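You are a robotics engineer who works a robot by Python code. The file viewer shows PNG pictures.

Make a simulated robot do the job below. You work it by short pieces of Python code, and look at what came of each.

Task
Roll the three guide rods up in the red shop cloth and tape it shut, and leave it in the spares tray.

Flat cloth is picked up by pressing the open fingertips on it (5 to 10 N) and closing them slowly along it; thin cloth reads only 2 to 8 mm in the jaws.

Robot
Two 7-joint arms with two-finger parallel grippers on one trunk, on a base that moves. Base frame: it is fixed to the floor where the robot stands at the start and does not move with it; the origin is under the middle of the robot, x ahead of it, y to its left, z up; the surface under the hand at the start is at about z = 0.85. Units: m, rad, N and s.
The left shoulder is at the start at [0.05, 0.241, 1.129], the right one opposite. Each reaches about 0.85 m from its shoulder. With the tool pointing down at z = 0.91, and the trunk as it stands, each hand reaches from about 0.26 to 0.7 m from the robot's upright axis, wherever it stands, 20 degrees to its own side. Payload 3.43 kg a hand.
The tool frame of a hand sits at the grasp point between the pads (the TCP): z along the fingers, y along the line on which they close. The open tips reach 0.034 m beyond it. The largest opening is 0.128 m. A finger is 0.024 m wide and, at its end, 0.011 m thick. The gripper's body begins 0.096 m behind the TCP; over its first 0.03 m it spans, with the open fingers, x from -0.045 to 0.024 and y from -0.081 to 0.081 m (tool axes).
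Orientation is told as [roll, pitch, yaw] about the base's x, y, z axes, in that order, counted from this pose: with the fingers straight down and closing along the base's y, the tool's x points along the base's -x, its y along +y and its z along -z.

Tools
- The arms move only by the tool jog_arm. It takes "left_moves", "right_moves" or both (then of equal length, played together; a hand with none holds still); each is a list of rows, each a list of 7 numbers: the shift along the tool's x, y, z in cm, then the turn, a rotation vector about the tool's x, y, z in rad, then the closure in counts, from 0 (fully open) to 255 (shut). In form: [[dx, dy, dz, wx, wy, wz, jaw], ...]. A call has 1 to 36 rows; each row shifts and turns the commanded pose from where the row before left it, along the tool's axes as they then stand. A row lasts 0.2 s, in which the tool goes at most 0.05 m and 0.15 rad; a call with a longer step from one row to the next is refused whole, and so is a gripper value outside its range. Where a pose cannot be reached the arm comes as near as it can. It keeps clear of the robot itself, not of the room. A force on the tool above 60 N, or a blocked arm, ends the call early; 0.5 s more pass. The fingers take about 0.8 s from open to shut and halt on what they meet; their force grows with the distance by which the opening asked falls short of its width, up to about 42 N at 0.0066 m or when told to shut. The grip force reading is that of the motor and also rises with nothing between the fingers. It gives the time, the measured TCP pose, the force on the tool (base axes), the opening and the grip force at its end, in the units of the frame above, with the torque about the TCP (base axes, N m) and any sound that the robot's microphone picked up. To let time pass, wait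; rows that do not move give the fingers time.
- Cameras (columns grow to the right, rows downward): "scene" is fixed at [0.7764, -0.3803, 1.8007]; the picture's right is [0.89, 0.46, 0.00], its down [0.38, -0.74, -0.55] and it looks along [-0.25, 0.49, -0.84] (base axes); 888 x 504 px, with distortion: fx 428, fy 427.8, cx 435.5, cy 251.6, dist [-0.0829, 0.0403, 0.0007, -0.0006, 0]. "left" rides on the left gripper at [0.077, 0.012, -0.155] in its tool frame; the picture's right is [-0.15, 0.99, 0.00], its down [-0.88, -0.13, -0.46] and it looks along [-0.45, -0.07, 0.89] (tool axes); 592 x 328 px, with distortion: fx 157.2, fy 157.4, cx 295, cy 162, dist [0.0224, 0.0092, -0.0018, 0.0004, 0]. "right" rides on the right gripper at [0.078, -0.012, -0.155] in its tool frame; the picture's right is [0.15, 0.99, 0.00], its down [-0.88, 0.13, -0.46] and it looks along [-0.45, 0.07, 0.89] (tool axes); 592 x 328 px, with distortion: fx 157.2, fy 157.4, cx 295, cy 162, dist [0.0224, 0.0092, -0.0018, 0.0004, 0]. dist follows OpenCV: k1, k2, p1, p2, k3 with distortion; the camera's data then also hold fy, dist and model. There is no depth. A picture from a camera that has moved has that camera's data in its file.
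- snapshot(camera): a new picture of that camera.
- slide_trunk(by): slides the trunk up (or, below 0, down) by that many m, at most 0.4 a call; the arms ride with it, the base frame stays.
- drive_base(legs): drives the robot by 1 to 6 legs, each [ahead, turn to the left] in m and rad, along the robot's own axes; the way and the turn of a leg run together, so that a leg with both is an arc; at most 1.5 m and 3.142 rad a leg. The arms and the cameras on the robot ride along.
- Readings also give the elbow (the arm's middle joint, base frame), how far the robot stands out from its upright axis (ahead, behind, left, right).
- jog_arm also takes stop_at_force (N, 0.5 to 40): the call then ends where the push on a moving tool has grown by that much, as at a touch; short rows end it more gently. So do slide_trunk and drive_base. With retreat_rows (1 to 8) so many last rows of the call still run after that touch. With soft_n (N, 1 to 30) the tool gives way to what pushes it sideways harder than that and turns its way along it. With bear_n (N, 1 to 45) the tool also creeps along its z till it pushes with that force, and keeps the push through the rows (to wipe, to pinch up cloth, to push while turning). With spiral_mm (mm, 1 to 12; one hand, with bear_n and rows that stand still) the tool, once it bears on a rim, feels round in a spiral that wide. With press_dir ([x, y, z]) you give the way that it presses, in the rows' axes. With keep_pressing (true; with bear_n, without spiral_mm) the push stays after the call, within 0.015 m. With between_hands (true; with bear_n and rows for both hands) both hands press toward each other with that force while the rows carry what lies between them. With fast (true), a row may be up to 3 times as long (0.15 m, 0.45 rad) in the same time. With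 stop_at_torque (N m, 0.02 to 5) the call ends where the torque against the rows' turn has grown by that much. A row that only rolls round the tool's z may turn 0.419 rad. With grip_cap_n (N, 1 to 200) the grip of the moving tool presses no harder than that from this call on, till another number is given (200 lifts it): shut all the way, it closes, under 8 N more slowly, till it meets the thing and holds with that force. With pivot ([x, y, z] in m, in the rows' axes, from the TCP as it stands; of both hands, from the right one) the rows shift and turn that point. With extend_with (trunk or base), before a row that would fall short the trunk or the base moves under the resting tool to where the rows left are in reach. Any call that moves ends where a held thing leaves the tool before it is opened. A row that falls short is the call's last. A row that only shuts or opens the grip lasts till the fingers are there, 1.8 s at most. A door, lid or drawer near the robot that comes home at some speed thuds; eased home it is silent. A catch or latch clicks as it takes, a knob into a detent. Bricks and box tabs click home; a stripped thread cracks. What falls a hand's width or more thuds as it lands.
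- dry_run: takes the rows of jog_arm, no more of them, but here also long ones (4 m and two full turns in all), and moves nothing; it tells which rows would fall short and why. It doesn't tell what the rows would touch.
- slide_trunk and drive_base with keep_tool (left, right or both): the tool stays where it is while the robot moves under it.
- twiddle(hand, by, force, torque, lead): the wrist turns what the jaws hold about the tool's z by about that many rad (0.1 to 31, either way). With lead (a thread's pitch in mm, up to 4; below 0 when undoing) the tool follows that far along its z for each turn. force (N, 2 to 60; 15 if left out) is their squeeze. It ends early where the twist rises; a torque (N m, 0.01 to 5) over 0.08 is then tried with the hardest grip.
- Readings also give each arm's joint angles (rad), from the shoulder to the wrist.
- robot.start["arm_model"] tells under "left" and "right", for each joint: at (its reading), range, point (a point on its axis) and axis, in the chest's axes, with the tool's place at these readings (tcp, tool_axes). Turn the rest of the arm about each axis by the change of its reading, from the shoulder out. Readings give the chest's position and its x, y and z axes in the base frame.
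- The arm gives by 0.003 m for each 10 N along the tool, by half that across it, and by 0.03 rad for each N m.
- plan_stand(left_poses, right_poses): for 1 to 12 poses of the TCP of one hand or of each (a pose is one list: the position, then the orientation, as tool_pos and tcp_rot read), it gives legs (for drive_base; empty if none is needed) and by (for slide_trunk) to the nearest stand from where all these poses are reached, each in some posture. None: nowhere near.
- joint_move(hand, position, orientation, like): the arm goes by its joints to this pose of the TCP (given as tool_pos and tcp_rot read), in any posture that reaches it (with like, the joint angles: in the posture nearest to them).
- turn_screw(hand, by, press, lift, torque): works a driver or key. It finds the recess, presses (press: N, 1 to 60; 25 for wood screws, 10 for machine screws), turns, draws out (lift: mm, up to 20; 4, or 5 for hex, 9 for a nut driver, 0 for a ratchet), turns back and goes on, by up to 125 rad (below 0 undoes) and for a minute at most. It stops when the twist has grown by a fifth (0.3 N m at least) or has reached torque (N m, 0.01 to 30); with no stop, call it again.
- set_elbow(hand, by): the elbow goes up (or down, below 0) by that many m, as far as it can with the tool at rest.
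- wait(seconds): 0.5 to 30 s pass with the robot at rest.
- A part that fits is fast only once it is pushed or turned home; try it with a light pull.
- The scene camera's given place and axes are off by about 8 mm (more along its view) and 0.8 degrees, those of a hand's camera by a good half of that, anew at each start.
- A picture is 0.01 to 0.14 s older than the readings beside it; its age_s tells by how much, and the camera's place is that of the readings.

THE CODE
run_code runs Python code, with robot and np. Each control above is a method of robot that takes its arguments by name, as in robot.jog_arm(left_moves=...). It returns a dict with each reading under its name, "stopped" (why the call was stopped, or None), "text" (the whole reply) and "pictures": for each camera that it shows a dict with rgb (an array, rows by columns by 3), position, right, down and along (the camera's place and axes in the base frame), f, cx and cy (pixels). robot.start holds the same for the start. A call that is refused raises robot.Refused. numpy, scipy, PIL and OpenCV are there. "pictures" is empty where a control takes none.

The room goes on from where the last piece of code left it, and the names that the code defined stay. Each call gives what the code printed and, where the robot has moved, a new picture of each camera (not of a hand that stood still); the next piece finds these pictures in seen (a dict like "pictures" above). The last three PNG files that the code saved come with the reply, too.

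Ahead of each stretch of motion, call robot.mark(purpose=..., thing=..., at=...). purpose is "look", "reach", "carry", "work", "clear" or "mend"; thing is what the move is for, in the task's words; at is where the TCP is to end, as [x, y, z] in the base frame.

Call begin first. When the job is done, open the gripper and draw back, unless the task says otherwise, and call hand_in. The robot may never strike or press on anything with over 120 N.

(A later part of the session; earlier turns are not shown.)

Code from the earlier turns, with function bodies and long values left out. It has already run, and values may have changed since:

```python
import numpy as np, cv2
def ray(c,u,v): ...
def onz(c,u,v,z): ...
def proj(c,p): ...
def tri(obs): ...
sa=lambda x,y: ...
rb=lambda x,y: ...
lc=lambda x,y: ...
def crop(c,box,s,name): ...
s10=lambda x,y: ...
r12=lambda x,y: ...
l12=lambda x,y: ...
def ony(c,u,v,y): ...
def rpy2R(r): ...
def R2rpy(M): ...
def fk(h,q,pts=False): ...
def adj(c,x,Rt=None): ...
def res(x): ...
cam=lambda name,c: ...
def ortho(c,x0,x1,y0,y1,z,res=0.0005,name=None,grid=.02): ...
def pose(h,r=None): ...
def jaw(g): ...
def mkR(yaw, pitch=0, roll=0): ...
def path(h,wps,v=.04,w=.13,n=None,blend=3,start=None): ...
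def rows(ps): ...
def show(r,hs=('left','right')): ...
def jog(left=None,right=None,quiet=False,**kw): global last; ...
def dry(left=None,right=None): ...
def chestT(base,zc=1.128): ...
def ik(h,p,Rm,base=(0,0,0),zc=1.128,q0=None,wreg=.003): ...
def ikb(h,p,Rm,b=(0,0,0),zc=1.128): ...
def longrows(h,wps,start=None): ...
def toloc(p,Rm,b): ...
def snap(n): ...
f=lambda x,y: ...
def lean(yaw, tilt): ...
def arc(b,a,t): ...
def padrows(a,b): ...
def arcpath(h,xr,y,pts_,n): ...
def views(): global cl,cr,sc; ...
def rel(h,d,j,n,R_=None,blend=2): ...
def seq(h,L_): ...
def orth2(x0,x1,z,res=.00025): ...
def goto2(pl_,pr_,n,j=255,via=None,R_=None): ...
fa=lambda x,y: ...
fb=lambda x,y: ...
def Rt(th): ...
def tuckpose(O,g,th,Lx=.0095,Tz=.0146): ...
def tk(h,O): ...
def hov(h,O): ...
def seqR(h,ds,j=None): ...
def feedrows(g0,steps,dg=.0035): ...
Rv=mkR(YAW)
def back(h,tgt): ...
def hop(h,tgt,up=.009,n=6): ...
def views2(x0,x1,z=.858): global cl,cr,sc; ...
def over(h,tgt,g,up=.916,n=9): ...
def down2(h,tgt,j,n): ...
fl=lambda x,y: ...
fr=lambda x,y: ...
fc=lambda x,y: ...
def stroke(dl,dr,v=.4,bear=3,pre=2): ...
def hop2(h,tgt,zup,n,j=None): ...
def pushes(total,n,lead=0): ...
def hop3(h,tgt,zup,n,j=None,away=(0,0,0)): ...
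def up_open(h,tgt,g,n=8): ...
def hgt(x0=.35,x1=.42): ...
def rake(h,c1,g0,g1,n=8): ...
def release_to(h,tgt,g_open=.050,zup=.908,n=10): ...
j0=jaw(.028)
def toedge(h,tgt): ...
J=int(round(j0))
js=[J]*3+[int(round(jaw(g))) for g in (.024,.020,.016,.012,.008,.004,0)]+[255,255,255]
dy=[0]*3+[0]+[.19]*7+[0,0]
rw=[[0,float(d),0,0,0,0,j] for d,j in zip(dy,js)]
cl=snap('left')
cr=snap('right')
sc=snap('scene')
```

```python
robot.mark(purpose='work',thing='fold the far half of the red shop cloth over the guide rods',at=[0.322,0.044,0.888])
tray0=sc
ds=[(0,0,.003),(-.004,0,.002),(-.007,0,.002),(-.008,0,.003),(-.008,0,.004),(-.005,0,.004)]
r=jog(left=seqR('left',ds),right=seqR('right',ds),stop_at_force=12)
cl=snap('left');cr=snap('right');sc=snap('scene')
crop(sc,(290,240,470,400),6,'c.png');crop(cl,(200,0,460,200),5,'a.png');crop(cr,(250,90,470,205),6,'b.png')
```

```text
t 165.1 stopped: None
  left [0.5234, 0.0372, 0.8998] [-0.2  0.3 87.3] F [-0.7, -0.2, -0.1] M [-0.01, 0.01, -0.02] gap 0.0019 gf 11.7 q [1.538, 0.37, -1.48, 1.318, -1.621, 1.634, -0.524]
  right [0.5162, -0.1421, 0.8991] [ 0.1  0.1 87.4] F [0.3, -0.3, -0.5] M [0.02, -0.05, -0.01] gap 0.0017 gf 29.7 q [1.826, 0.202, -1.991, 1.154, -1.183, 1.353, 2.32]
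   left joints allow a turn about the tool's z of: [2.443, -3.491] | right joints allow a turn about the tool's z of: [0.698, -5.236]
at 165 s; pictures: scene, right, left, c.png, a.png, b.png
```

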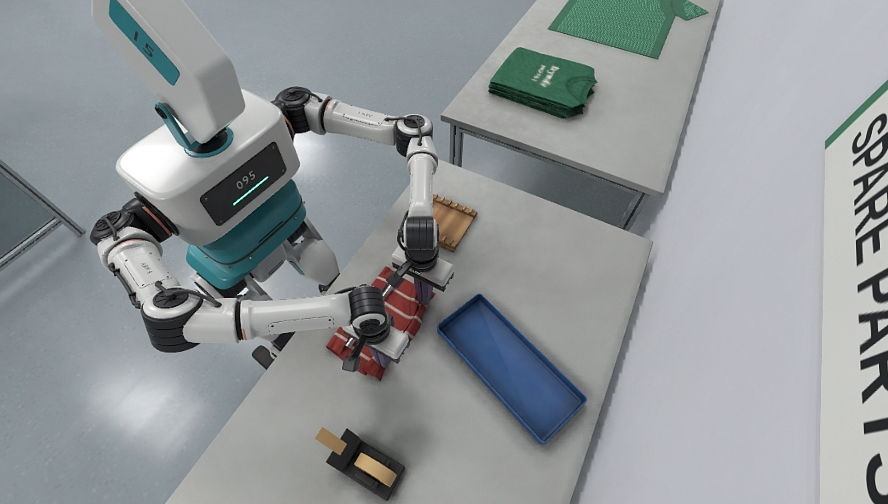

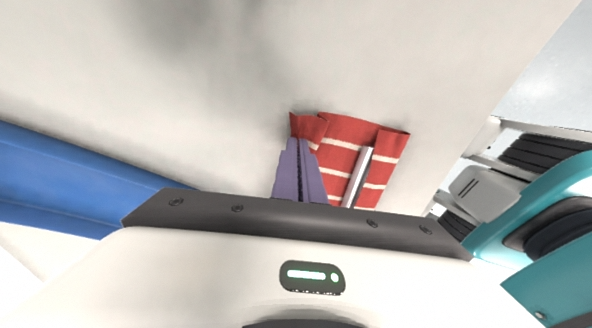

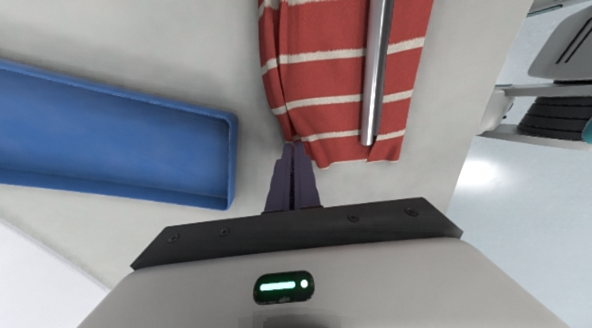

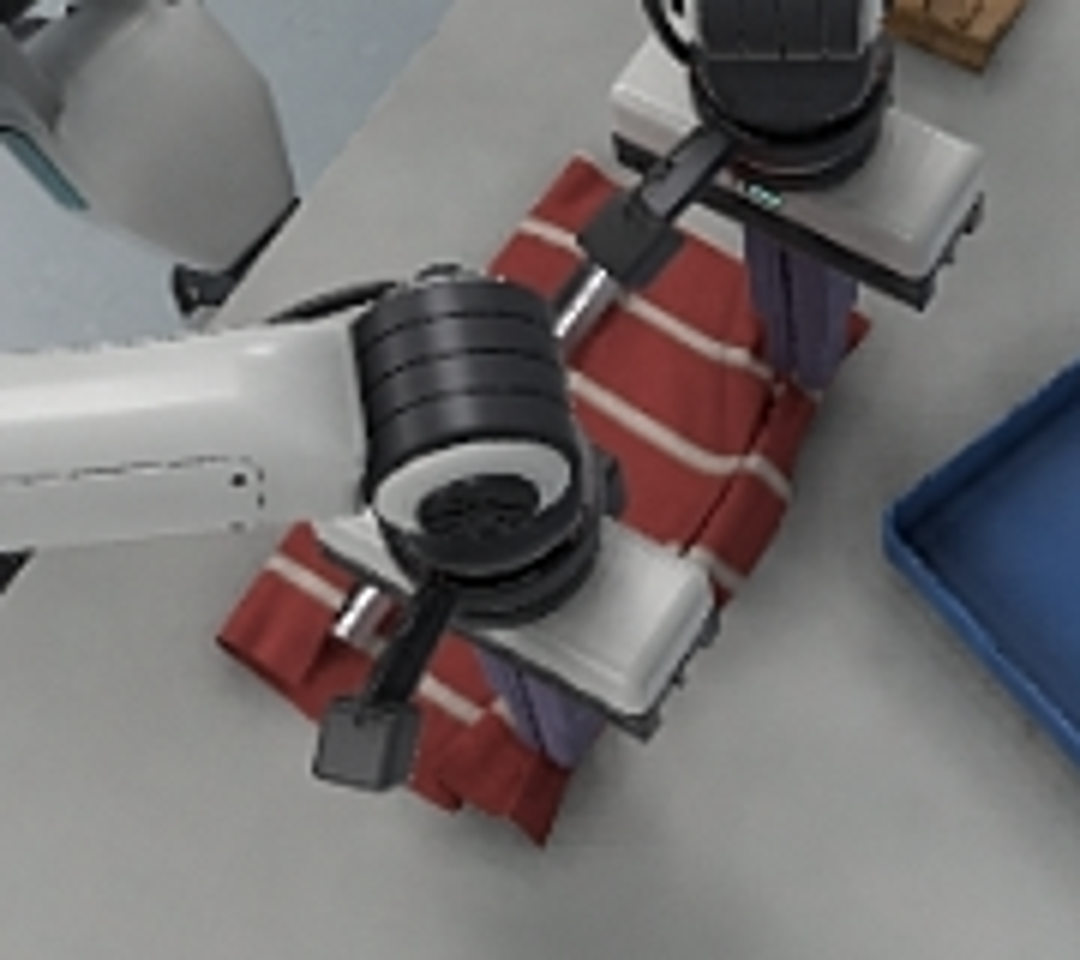

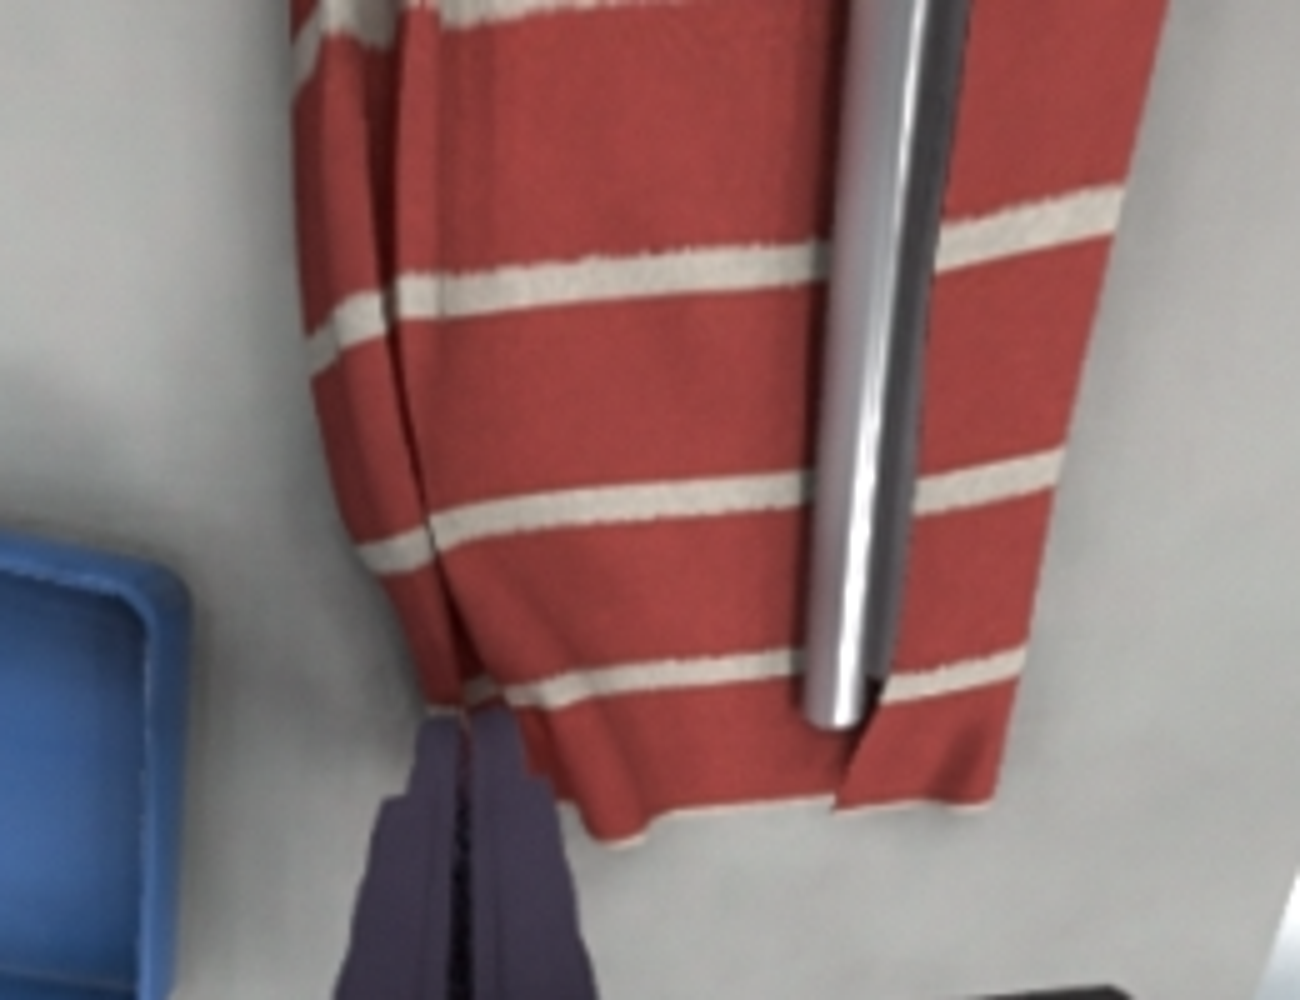

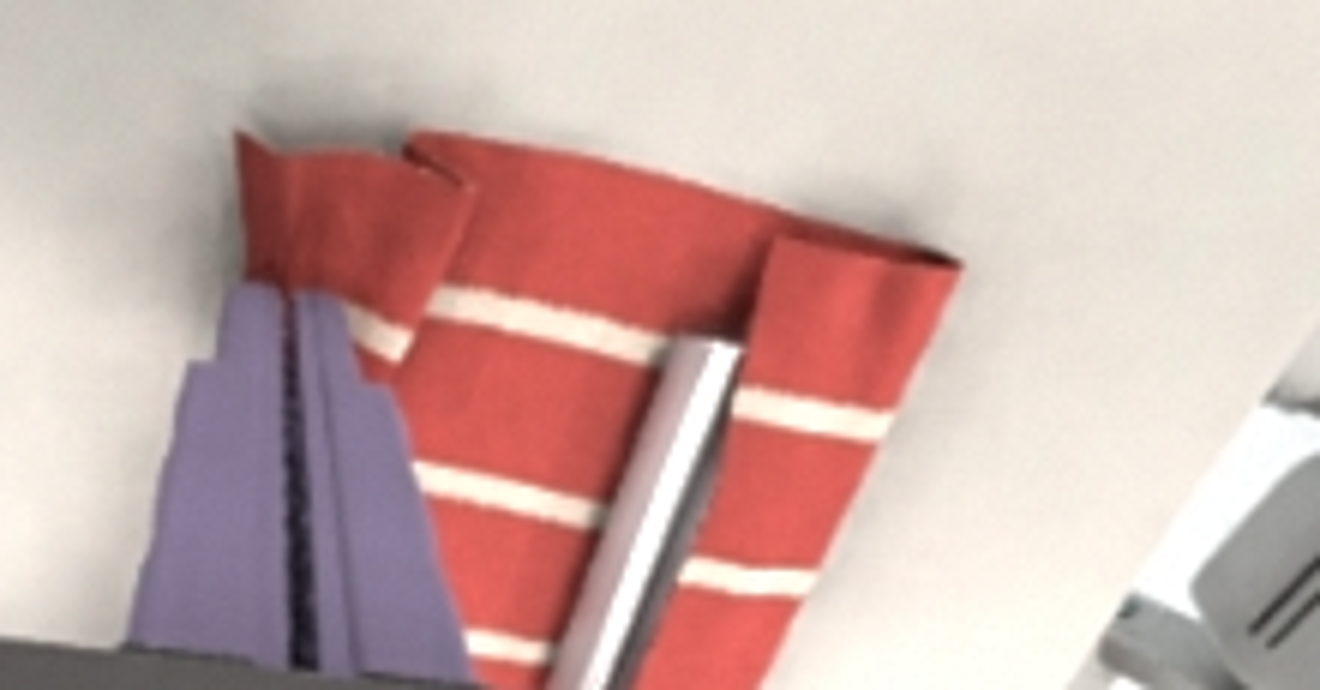

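```python
XC={'left':.4275,'right':.4185};Y0={'left':.037,'right':-.142}
def fp(h,dx,dz,dy=0): return np.array([XC[h]+dx/1000,Y0[h]+dy/1000,.8497+.034+dz/1000])
arcp=[(88,46,0),(65,79,1),(37,101,2),(5,111,3),(-22,110,4),(-46,100,5),(-68,84,5),(-84,65,6)]
mk=lambda h:rows(path(h,[(fp(h,*a),Rv,None,.015) for a in arcp],n=19,blend=3))
r=jog(left=mk('left'),right=mk('right'))
cl=snap('left');cr=snap('right');sc=snap('scene')
crop(sc,(290,240,470,400),6,'c.png');crop(cl,(130,0,390,210),5,'a.png');crop(cr,(160,50,380,205),6,'b.png')
```

```text
t 169.3 stopped: None
  left [0.3446, 0.0421, 0.9474] [ 0.1 -0.3 87.8] F [0.4, 0.4, 0.6] M [0.01, -0.01, 0.0] gap 0.0019 gf 11.4 q [1.644, 0.517, -1.454, 2.037, -1.442, 1.682, 0.072]
  right [0.3329, -0.1365, 0.9475] [-0.1  0.1 87.5] F [-0.4, -0.6, -0.3] M [-0.03, -0.02, 0.0] gap 0.0017 gf 29.4 q [2.096, 0.515, -1.953, 2.011, -1.196, 1.297, 2.82]
   left joints allow a turn about the tool's z of: [2.967, -2.967] | right joints allow a turn about the tool's z of: [0.698, -5.934]
at 169 s; pictures: scene, right, left, c.png, a.png, b.png
```

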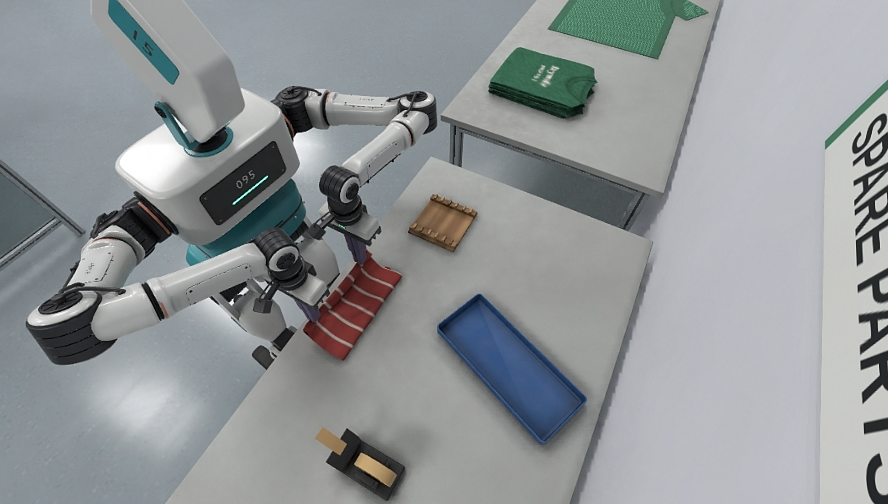

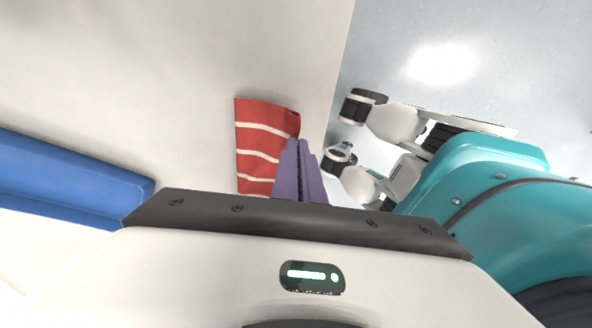

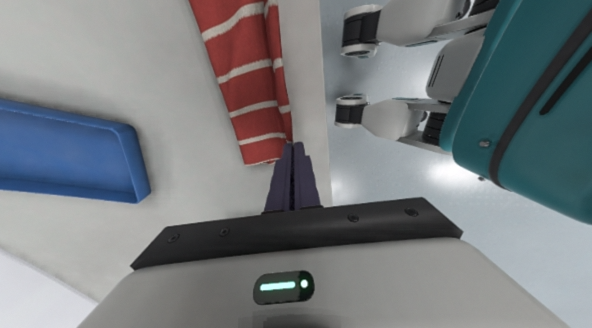

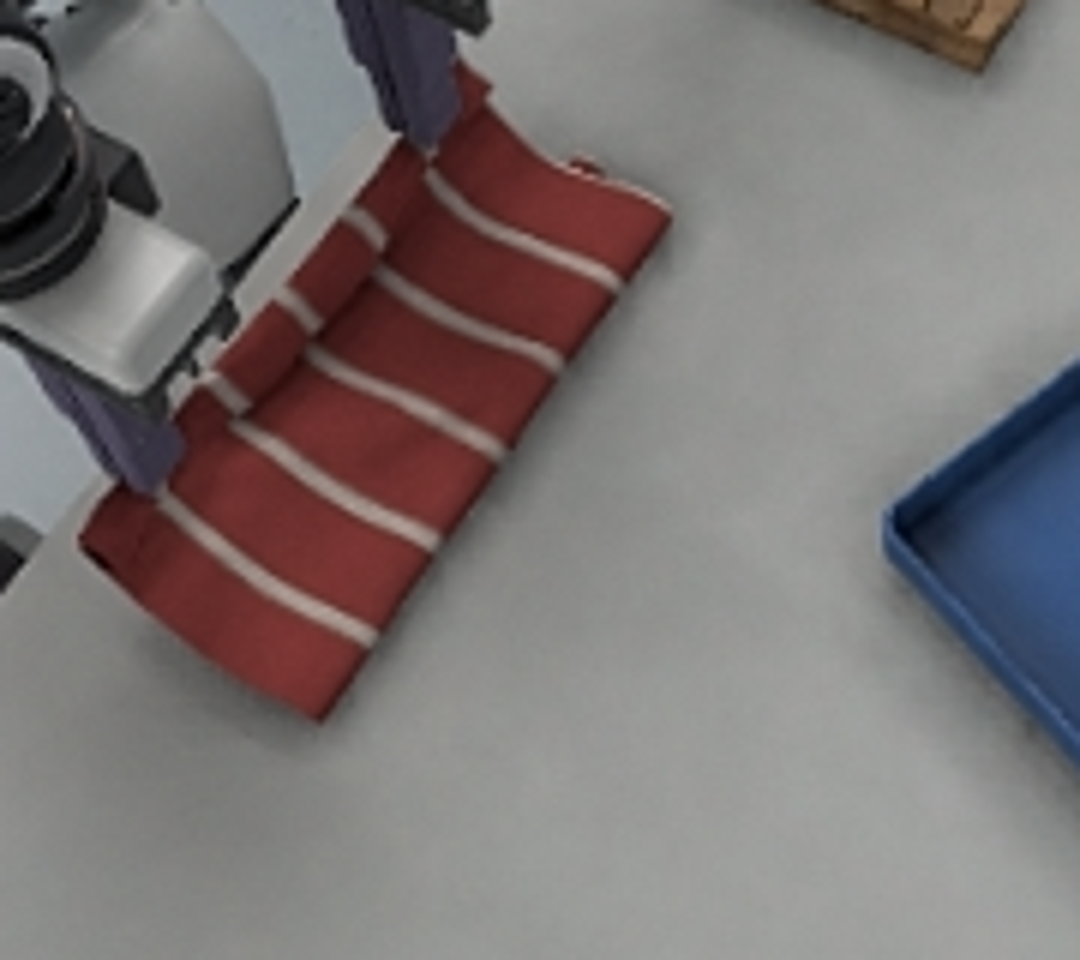

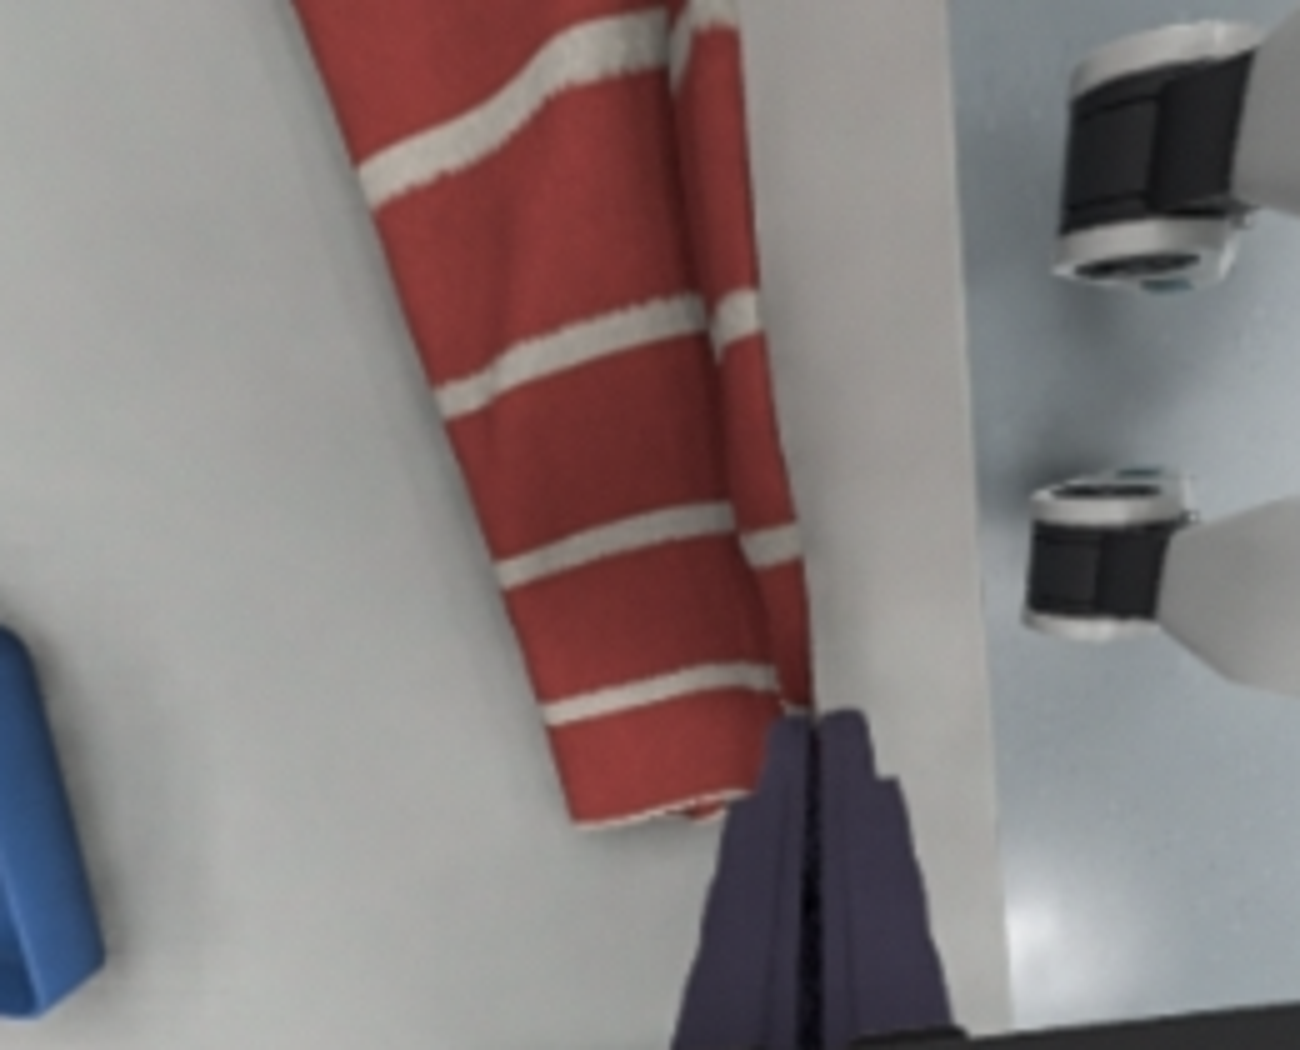

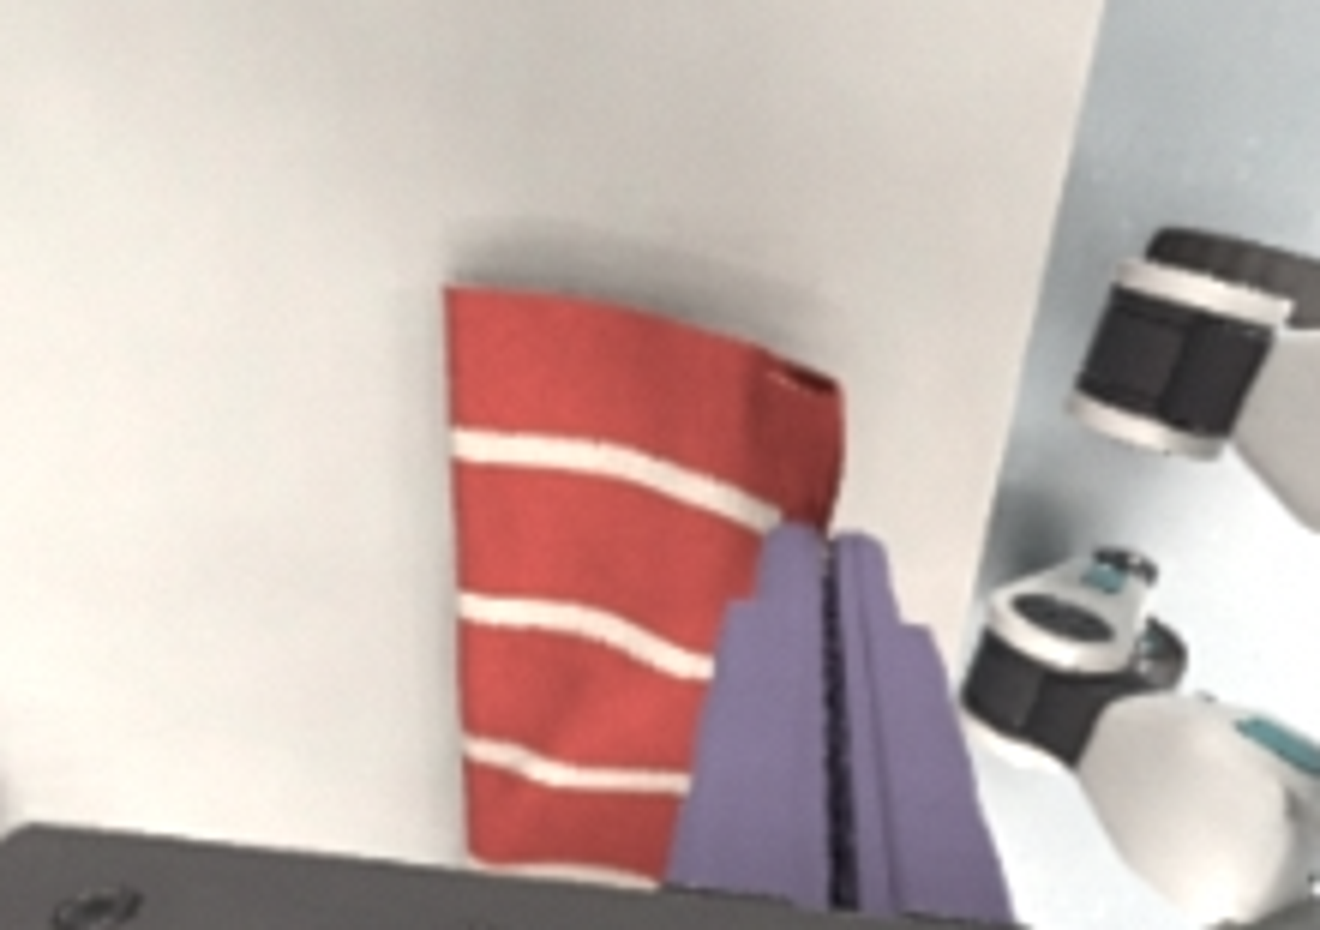

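```python
orth2(.31,.47,.859)
ortho(sc,.30,.48,-.22,.11,.859,.0003,'c.png',.01)
```

```text
at 169 s; pictures: d.png, c.png
```

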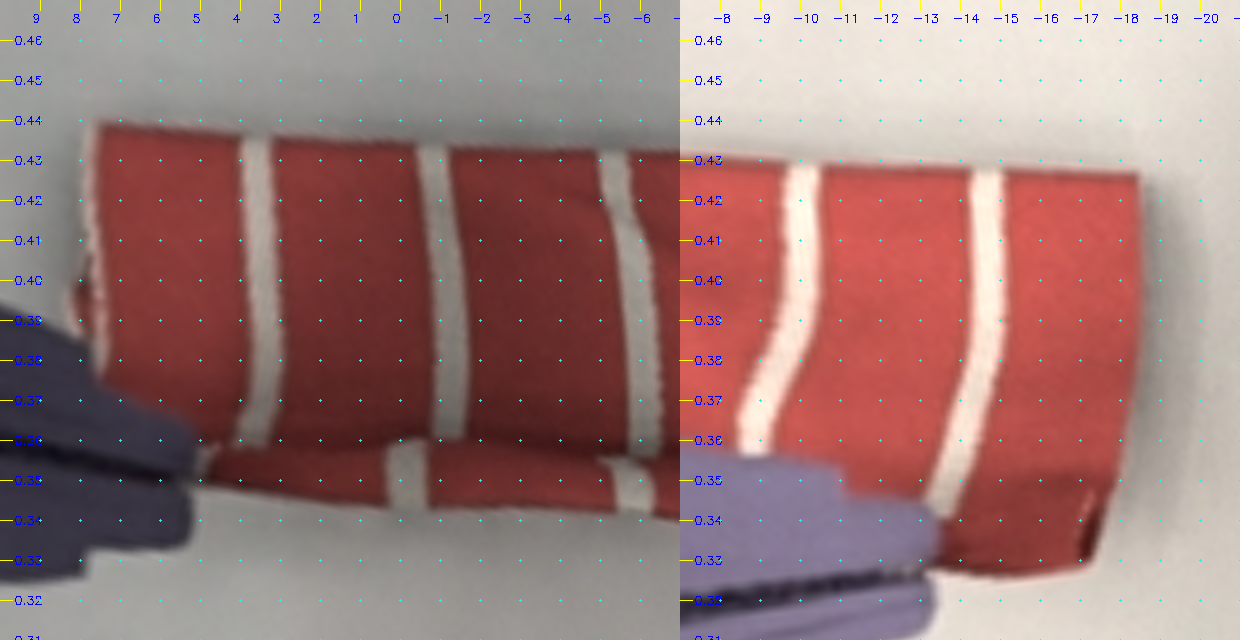

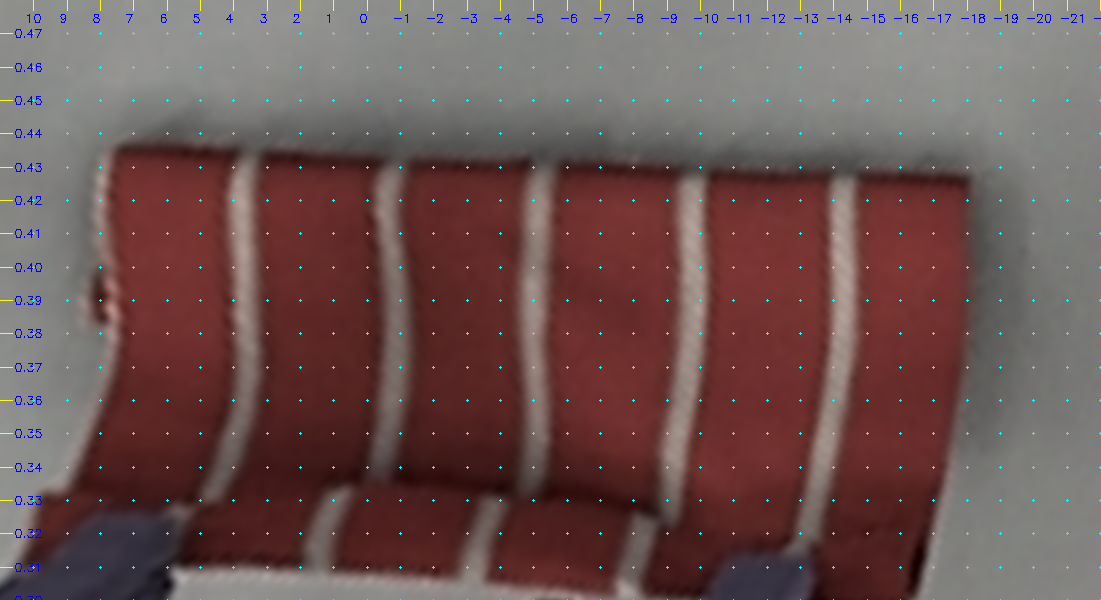

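```python
arcp=[(-94,46,6),(-100,24,7),(-101,6,7)]
mk=lambda h:rows(path(h,[(fp(h,*a),Rv,None,.012) for a in arcp],n=8,blend=2))
jo=int(round(jaw(.020)))
tail=lambda h:[[0,0,0,0,0,0,jo],[0,0,0,0,0,0,jo],[0,.2,-.4,0,0,0,jo],[0,.2,-.8,0,0,0,jo],[0,0,-.8,0,0,0,jo],[0,0,-.4,0,0,0,jo]]
r=jog(left=mk('left'),right=mk('right'),quiet=True)
r=jog(left=tail('left'),right=tail('right'))
cl=snap('left');cr=snap('right');sc=snap('scene')
crop(sc,(270,220,450,380),6,'c.png');crop(cl,(130,0,390,210),5,'a.png');crop(cr,(160,50,380,205),6,'b.png')
```

```text
t 173.6 stopped: None
  left [0.3216, 0.0449, 0.915] [-0.1  0.1 87.4] F [0.5, -1.1, -0.4] M [-0.01, -0.01, -0.01] gap 0.0201 gf 0.0 q [1.602, 0.531, -1.51, 2.133, -1.511, 1.62, 0.14]
  right [0.314, -0.1352, 0.9149] [-0.1 -0.1 87.5] F [1.2, 0.0, -0.2] M [0.03, -0.01, -0.04] gap 0.0196 gf 0.0 q [2.07, 0.513, -2.012, 2.101, -1.271, 1.211, 2.901]
   left joints allow a turn about the tool's z of: [3.142, -2.793] | right joints allow a turn about the tool's z of: [0.524, -5.934]
at 174 s; pictures: scene, right, left, c.png, a.png, b.png
```

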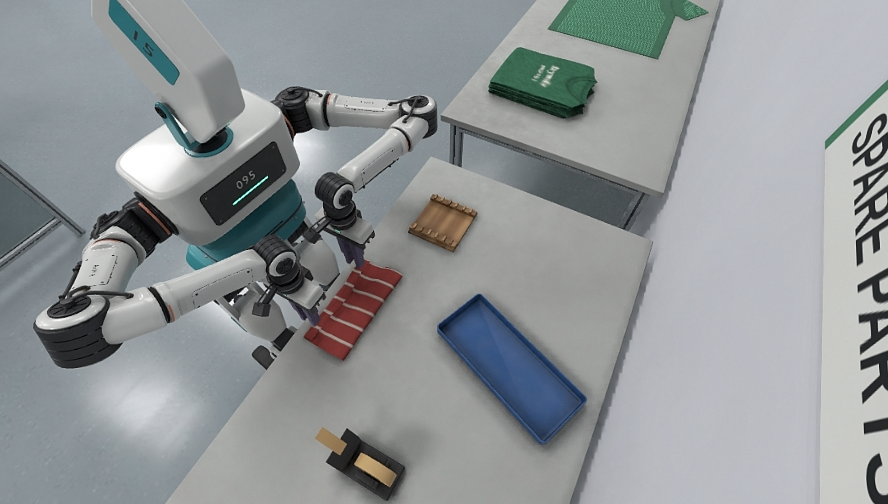

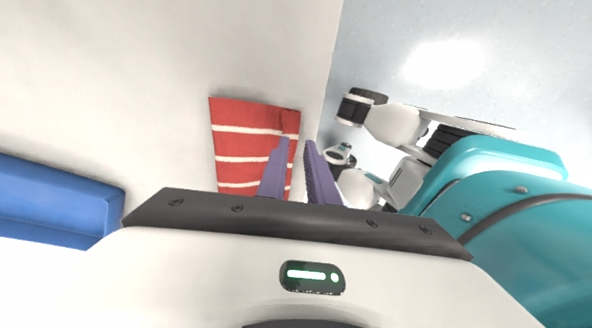

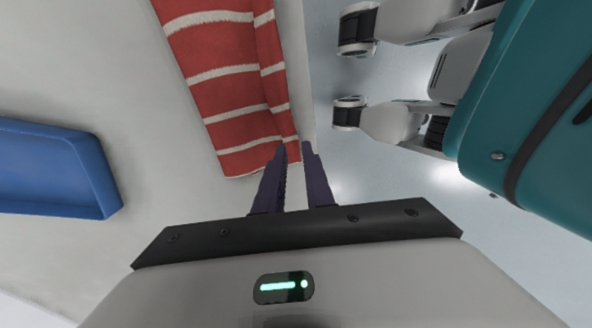

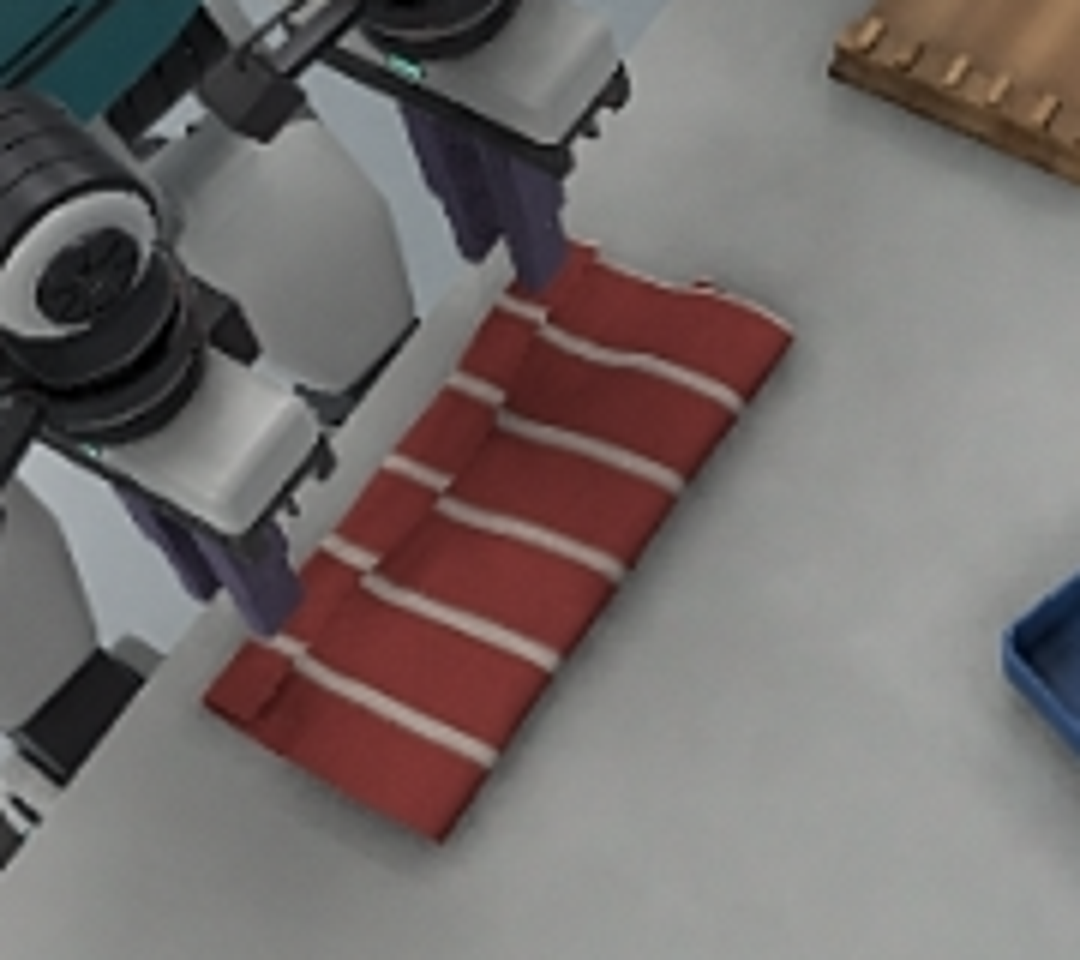

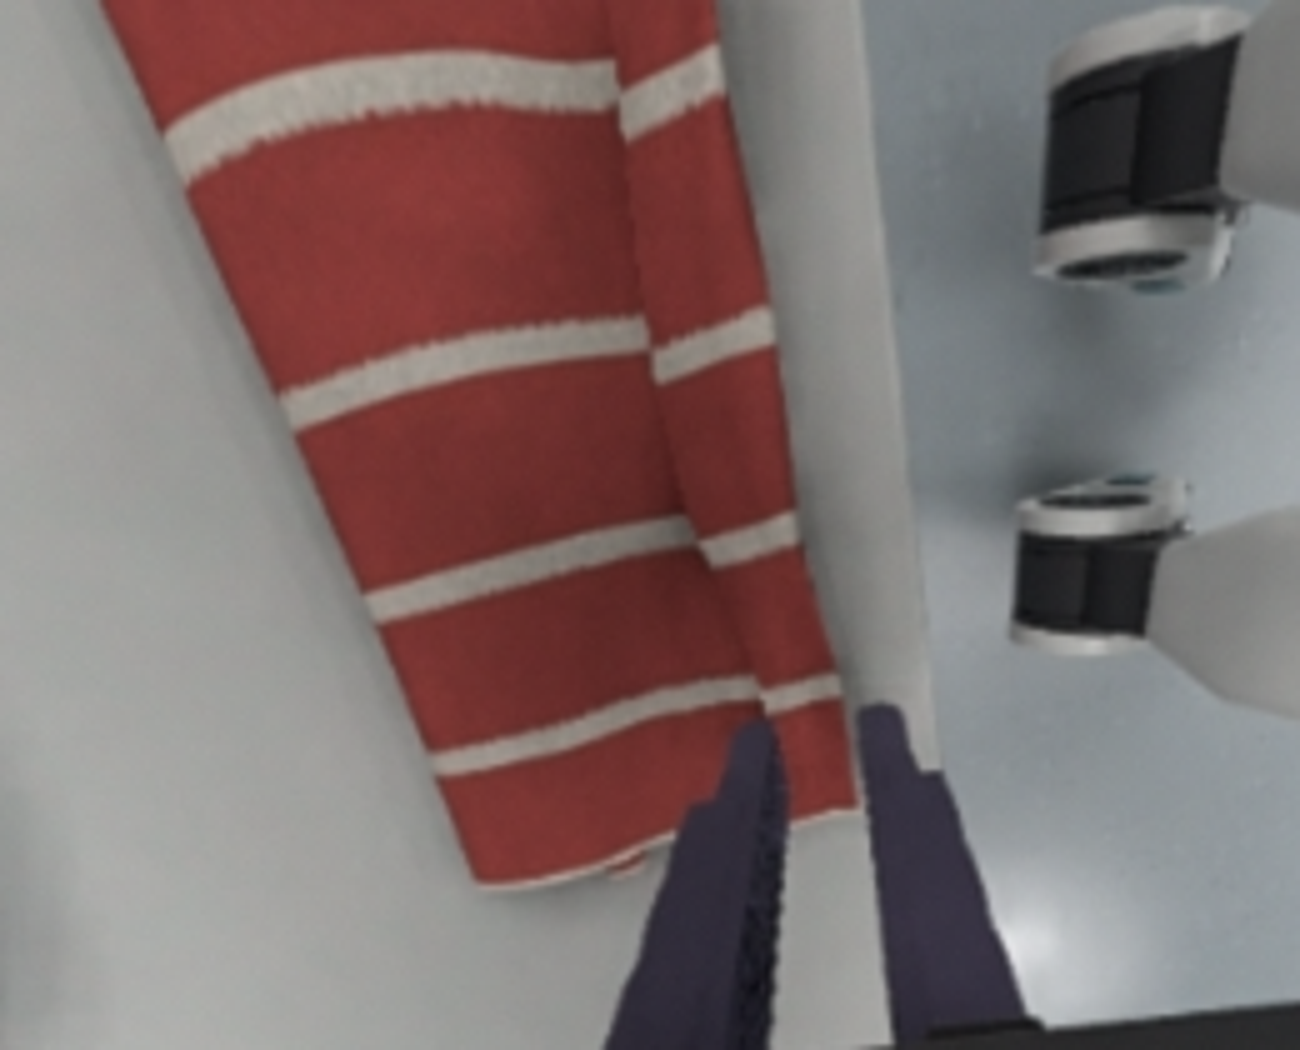

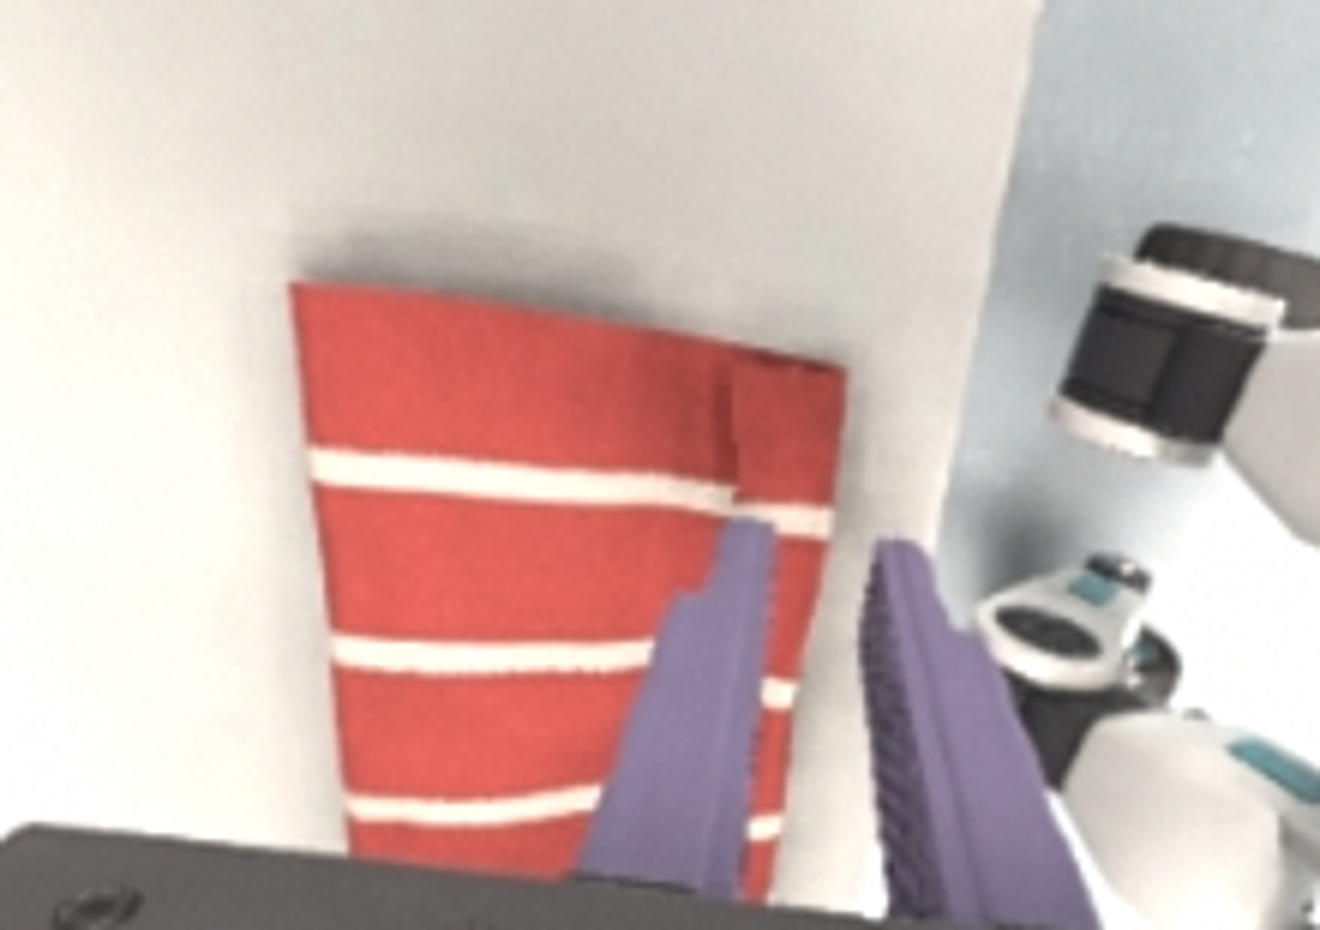

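```python
robot.mark(purpose='work',thing='roll the three guide rods up in the red shop cloth',at=[0.465,0.02,0.901])
def onpack(h,tgt,n=9,zup=None):
    p0=pose(h)[0];tgt=np.array(tgt);zup=zup or max(p0[2],tgt[2]+.010)
    return rows(path(h,[(np.r_[p0[:2]+.25*(tgt[:2]-p0[:2]),zup],Rv,255,.014),(np.r_[tgt[:2],zup-.002],Rv,255,.018),(tgt,Rv,255,.004)],n=n,blend=2))
r=jog(left=onpack('left',(.397,.022,.9025)),right=onpack('right',(.389,-.135,.9025)))
views2(0.31,0.47,0.864)
```

```text
t 176.1 stopped: None
  left [0.3975, 0.0215, 0.9025] [ 0.1  0.1 87.4] F [0.1, 0.0, -0.2] M [-0.04, 0.01, 0.0] gap 0.0 gf 32.9 q [1.573, 0.452, -1.531, 1.826, -1.559, 1.609, -0.093]
  right [0.389, -0.1355, 0.9024] [ 0.1 -0.1 87.5] F [0.5, 0.2, 0.3] M [0.03, -0.02, 0.01] gap 0.0 gf 32.1 q [1.969, 0.426, -2.012, 1.803, -1.264, 1.241, 2.709]
   left joints allow a turn about the tool's z of: [2.793, -3.142] | right joints allow a turn about the tool's z of: [0.524, -5.76]
at 176 s; pictures: scene, right, left, a.png, c.png, d.png
```

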